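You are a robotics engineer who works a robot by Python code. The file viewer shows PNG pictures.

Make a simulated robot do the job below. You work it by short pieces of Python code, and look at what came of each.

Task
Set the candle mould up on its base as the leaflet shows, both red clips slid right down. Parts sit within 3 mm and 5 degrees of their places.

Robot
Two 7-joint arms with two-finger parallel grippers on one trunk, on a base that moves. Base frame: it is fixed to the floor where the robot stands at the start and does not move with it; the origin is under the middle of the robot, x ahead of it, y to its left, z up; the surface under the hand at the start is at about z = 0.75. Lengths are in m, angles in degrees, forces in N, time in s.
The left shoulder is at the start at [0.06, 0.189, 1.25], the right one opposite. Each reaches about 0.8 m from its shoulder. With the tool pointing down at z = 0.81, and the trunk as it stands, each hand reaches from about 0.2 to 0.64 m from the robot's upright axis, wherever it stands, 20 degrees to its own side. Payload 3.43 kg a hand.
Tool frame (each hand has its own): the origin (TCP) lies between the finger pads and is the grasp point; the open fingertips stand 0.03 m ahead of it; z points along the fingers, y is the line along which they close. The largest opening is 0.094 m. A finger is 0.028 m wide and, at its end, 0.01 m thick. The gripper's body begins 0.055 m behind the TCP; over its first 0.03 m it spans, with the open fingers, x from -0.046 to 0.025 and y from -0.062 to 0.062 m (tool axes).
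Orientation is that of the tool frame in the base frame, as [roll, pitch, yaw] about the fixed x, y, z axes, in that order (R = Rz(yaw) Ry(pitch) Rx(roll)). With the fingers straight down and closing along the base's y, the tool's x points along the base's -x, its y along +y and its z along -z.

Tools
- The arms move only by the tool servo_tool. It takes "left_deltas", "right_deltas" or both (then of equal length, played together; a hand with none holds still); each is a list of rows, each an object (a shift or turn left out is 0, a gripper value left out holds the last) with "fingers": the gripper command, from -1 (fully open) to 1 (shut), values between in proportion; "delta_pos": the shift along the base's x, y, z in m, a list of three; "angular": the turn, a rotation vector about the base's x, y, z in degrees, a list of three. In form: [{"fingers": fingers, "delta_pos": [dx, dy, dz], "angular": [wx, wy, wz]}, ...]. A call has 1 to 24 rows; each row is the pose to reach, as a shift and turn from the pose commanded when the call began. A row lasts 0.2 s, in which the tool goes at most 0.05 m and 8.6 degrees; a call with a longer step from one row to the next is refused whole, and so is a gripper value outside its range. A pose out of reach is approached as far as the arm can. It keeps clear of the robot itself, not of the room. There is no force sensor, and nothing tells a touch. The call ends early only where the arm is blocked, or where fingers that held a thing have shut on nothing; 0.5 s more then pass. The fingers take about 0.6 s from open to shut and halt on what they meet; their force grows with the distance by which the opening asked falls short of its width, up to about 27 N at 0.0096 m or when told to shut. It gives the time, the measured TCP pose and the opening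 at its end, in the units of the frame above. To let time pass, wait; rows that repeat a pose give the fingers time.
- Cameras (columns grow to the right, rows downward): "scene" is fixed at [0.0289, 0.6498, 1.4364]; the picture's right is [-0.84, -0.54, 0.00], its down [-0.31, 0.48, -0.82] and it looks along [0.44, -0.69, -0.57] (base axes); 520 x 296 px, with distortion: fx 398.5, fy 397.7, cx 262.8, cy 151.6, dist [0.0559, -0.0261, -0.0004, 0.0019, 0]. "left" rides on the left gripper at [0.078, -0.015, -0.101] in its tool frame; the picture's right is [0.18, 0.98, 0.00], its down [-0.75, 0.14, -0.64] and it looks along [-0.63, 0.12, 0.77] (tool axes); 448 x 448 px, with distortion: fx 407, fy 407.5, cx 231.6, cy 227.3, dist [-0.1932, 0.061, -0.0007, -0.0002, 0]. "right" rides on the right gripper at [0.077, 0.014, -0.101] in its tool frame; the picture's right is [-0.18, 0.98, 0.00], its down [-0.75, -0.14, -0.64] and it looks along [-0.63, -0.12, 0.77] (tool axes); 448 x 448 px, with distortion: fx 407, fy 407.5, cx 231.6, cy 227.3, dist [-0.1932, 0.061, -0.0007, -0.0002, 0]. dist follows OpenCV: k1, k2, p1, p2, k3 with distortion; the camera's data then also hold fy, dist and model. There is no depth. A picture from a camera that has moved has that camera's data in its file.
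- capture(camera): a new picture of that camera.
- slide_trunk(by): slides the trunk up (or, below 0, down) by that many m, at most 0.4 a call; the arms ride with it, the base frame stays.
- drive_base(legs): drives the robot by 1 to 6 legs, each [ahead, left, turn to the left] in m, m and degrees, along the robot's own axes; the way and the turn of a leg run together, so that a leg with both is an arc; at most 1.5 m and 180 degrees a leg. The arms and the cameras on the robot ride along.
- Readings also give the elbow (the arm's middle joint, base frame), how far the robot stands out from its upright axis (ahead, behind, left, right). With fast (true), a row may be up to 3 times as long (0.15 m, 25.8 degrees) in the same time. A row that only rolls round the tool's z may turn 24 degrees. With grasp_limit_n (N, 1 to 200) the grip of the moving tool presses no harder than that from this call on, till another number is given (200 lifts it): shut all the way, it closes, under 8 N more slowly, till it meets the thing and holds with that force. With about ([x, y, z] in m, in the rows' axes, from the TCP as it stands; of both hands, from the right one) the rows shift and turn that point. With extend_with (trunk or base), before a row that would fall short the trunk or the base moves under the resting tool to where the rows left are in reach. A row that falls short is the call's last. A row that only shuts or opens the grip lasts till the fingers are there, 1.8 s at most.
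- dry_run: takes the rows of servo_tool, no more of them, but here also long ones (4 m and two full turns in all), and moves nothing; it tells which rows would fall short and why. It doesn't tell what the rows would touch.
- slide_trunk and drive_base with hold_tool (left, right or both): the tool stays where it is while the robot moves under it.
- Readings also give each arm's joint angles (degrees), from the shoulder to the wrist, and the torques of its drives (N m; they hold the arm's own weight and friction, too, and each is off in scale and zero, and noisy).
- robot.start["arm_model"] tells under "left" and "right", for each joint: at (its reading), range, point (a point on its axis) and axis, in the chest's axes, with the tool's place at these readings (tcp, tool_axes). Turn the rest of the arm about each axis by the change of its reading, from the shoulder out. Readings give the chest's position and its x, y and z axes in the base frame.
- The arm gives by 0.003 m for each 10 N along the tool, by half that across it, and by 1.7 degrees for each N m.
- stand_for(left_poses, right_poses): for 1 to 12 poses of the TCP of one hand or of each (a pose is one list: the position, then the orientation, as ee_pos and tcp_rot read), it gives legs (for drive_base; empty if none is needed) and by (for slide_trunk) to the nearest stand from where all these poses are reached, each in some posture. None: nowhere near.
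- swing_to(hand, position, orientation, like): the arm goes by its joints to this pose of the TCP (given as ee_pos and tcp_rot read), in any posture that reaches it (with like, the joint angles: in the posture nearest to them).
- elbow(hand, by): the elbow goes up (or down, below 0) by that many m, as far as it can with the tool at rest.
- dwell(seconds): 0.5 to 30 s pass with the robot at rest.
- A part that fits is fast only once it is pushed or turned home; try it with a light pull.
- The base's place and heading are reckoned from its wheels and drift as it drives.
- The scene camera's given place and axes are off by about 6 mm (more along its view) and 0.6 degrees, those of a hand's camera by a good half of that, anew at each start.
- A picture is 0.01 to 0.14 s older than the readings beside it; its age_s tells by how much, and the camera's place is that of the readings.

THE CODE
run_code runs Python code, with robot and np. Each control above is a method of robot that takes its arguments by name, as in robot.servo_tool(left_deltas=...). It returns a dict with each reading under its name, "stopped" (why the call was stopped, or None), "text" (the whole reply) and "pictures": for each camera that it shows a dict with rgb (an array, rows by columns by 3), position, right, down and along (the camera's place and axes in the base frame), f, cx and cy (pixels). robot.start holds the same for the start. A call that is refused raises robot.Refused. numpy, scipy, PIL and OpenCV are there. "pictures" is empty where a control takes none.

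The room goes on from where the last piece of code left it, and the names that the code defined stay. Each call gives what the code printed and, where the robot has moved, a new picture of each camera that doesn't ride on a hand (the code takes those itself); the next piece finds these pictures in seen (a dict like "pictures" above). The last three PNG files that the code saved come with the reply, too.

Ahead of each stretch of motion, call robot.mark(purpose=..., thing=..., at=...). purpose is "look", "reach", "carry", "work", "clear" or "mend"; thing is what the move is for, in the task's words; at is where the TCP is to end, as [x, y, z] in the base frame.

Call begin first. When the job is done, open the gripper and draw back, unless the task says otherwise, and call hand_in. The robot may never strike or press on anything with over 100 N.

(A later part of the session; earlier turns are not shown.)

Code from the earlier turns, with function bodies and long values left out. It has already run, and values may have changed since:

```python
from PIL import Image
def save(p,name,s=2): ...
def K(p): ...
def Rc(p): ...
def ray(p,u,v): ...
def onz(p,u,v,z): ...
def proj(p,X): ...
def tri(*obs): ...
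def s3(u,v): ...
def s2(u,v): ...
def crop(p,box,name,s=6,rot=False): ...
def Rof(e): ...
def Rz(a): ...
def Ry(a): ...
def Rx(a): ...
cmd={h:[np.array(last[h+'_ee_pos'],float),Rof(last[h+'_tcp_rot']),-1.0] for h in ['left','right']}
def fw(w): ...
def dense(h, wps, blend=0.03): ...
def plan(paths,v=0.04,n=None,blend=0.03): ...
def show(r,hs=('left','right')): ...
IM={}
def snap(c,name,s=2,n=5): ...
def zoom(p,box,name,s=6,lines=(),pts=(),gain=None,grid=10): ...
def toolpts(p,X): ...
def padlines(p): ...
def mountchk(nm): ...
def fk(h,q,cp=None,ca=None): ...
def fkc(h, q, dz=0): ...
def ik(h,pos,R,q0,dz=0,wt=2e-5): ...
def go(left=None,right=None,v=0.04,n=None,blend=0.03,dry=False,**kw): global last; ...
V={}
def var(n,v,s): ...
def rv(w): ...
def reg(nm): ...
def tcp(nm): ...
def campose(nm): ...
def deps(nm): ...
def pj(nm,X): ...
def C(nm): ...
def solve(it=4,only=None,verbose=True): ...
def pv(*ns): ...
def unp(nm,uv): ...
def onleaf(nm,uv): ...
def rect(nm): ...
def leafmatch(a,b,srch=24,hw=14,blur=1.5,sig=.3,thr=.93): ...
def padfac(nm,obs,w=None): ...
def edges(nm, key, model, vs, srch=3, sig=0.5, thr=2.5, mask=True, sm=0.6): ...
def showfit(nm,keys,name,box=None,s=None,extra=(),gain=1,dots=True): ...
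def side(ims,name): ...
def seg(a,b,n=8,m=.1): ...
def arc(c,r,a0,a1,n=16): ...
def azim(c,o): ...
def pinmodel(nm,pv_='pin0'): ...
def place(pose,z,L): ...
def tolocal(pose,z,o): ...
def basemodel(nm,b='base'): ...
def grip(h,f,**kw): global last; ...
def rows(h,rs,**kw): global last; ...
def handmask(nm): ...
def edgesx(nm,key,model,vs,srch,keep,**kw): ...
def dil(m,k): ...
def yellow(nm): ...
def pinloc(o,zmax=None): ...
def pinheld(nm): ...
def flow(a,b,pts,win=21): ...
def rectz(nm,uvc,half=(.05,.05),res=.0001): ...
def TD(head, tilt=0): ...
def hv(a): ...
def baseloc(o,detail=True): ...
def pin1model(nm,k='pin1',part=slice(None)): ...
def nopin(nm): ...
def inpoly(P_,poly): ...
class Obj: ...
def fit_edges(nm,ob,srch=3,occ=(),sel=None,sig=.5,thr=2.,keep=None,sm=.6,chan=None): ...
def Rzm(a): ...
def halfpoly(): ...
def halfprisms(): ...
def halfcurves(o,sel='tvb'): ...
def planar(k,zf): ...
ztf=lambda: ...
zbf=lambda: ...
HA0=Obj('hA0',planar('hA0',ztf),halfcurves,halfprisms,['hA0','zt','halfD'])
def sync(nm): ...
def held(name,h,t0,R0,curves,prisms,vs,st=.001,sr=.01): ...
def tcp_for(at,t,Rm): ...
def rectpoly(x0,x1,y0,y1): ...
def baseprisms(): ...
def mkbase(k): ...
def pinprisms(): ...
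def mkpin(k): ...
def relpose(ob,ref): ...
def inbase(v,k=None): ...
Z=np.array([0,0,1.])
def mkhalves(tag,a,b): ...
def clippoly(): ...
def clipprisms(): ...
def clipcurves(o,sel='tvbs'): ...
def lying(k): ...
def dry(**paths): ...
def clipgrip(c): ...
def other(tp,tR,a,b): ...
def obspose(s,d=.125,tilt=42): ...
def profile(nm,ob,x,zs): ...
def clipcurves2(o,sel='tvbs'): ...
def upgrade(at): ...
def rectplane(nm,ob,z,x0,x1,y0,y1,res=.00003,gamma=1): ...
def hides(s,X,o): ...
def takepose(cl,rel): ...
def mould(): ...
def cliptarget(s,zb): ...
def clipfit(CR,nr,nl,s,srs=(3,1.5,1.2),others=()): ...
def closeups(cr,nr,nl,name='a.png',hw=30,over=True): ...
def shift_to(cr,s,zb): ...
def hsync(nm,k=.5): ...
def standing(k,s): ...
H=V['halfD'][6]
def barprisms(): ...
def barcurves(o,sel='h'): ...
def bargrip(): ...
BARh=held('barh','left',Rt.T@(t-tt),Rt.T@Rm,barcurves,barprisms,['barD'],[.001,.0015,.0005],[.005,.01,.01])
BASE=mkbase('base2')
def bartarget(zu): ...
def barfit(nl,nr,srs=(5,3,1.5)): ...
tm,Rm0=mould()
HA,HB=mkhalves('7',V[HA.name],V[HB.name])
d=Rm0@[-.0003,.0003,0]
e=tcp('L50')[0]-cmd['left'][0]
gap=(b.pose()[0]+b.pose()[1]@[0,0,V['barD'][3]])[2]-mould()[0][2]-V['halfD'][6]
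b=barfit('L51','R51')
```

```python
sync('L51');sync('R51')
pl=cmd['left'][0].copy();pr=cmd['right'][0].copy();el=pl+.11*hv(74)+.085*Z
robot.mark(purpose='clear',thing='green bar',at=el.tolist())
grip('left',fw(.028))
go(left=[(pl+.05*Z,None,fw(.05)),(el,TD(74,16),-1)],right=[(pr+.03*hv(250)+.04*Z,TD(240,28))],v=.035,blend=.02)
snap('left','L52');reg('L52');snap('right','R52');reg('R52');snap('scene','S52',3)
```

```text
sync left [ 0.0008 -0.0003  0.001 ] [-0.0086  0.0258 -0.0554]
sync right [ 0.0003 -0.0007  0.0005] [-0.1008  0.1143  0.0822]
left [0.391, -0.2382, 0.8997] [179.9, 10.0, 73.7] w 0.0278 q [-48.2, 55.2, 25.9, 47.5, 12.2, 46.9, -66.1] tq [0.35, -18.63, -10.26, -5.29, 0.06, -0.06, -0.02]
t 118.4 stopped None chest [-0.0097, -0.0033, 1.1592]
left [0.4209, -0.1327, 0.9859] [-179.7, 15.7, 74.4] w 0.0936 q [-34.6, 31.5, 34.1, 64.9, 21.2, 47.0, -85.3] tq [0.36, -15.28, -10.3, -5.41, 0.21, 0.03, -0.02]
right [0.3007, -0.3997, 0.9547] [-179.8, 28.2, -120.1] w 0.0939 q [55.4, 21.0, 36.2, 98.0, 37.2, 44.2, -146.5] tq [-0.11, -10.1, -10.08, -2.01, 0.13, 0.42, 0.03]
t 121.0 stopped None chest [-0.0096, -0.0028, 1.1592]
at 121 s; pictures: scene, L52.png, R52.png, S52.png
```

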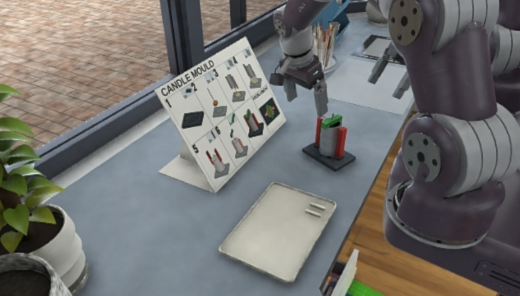

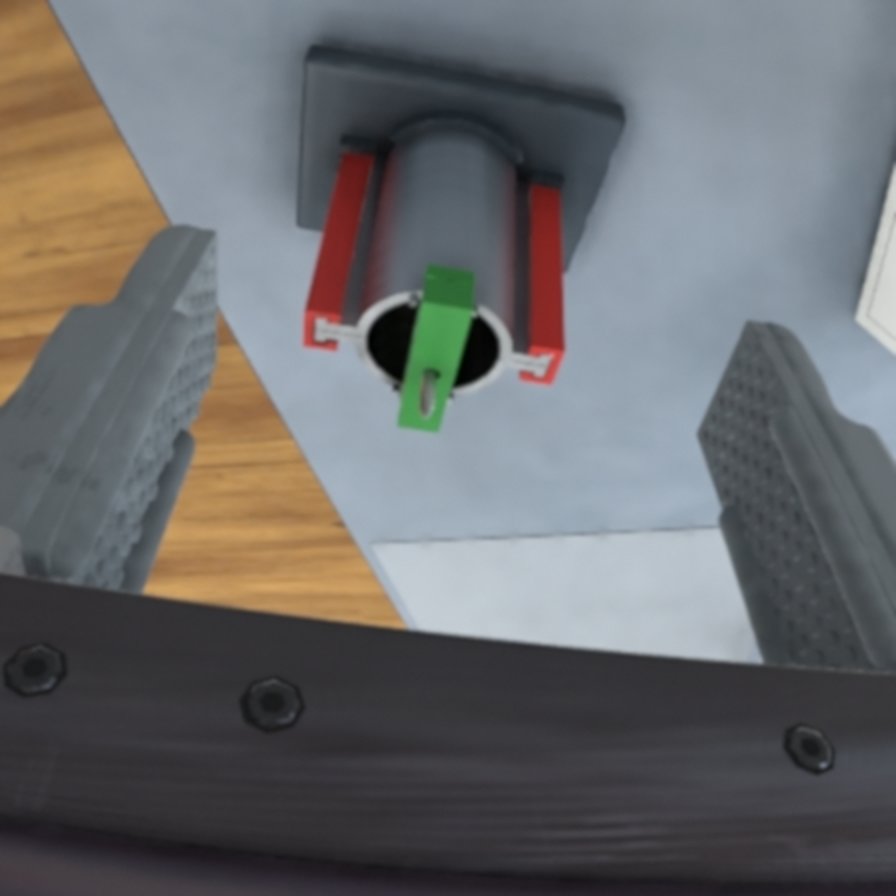

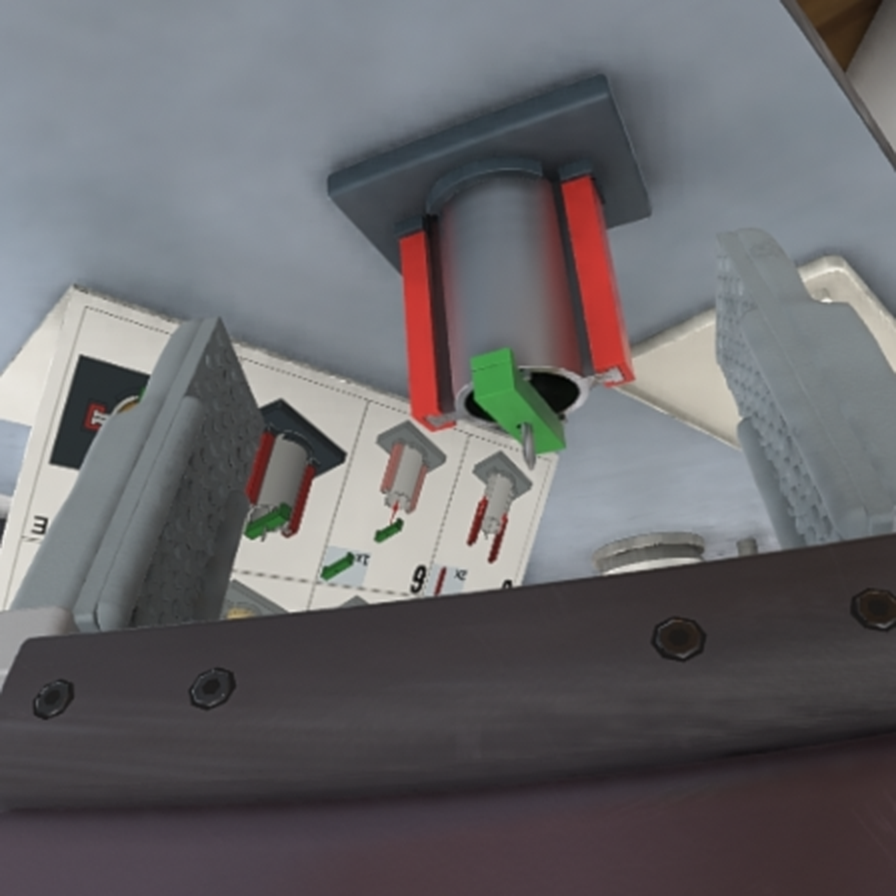

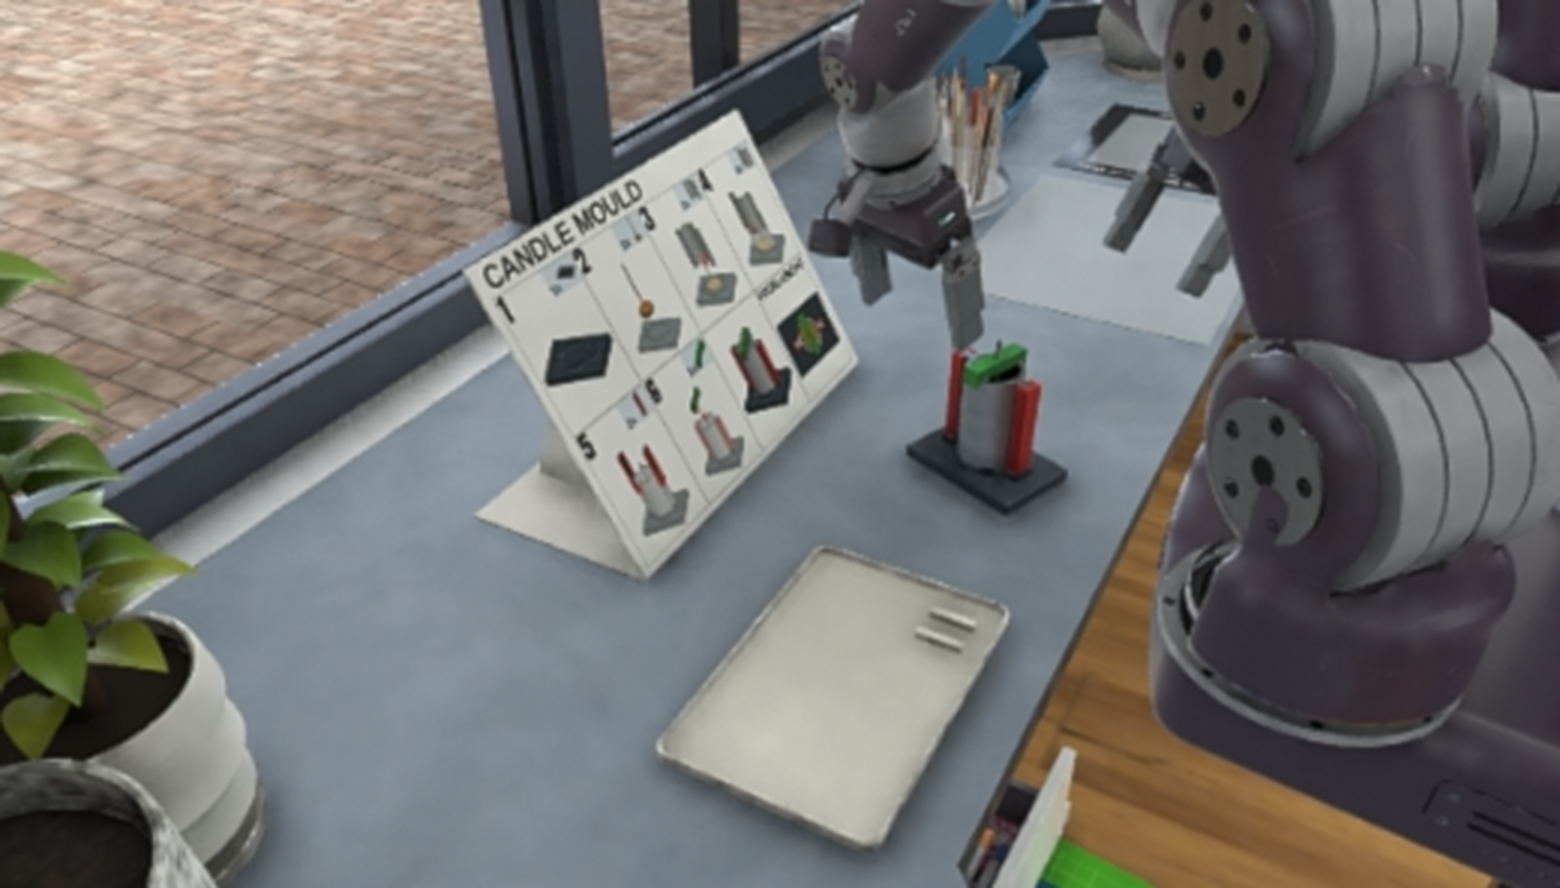

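```python
var('base3',V['base2'],[.002,.002,.03]);BASE=mkbase('base3');HA,HB=mkhalves('8',V[HA.name],V[HB.name]);K1=standing('k1c',-1);K2=standing('k2c',1)
t,Rm=b.pose();var('barF',[*t,np.arctan2(Rm[1,0],Rm[0,0])],[.003,.003,.005,.1]);BF=Obj('barF',lambda:(V['barF'][:3],Rzm(V['barF'][3])),barcurves,barprisms,['barF','barD'])
occ=[BASE,HA,HB,K1,K2,BF]
for sr in(3,2,1.5):
    for nm in('L52','R52'):
        fit_edges(nm,BASE,sr,occ,sel=False);fit_edges(nm,BF,sr,occ,sel='',thr=4)
        for o_ in(HA,HB): fit_edges(nm,o_,min(sr,2),occ,sel='tp',thr=5)
        for o_ in(K1,K2): fit_edges(nm,o_,sr,occ,sel='tvb',thr=4)
    solve(2,verbose=False)
for o_ in(HA,HB,K1,K2,BF): print(o_.name,*relpose(o_,BASE))
print('bar legs should be at',(V['halfD'][6]-V['barD'][3])*1e3,'base moved',V['base3']-V['base'])
ims=[]
for nm in('L52','R52'):
    u,v=pj(nm,inbase([0,0,.06]))[0].astype(int);im=Image.fromarray(IM[nm]['rgb']).crop((u-100,v-105,u+100,v+105)).resize((800,840),Image.BICUBIC).rotate(180);ims.append(im)
side(ims,'a.png')
side([Image.fromarray(IM[n]['rgb']).resize((780,444)) for n in('S1','S52')],'b.png')
```

```text
hA8 [0.6116 0.9321 0.    ] [   0.        0.     -179.9949]
hB8 [0.6728 0.5648 0.    ] [0.     0.     0.2271]
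k1c [-45.0822  -0.1914   7.0175] [0.     0.     1.0986]
k2c [46.4809  0.8413  7.0846] [   0.       0.    -178.311]
barF [ 0.9808  0.4983 93.4515] [  0.       0.     -90.1156]
bar legs should be at 93.50307214419554 base moved [-0.0001 -0.0001 -0.0008]
at 121 s; pictures: a.png, b.png
```

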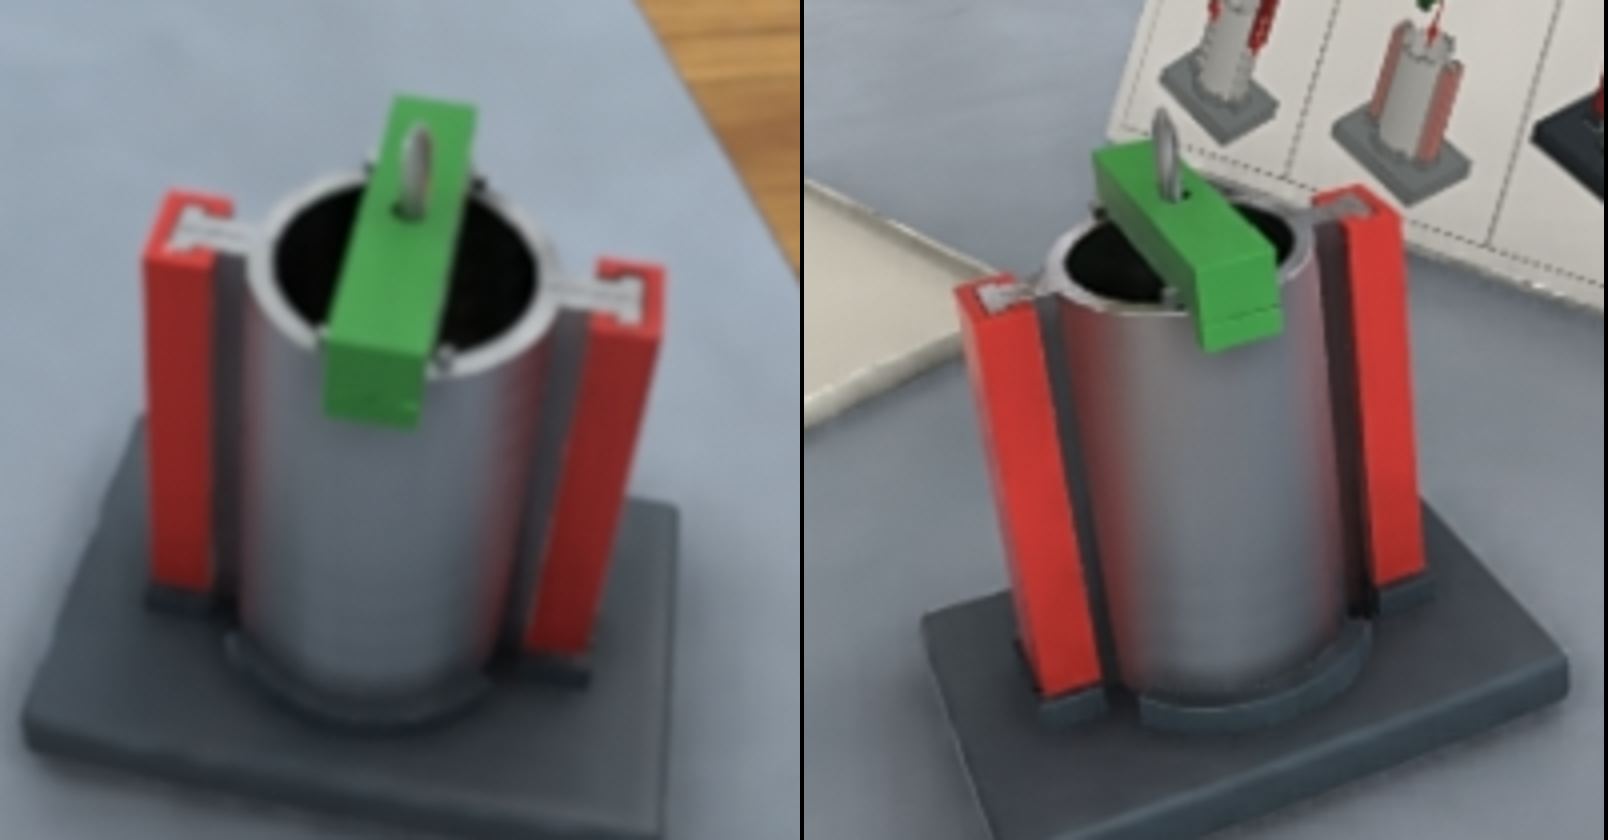

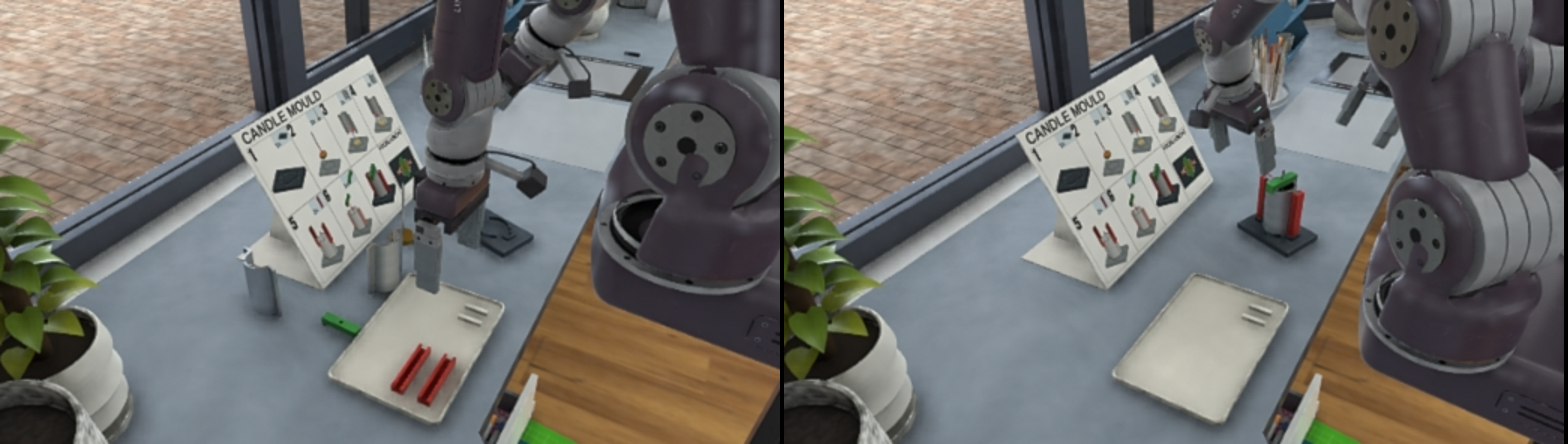

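Request:
hand_in()

```text
Handed in.
```

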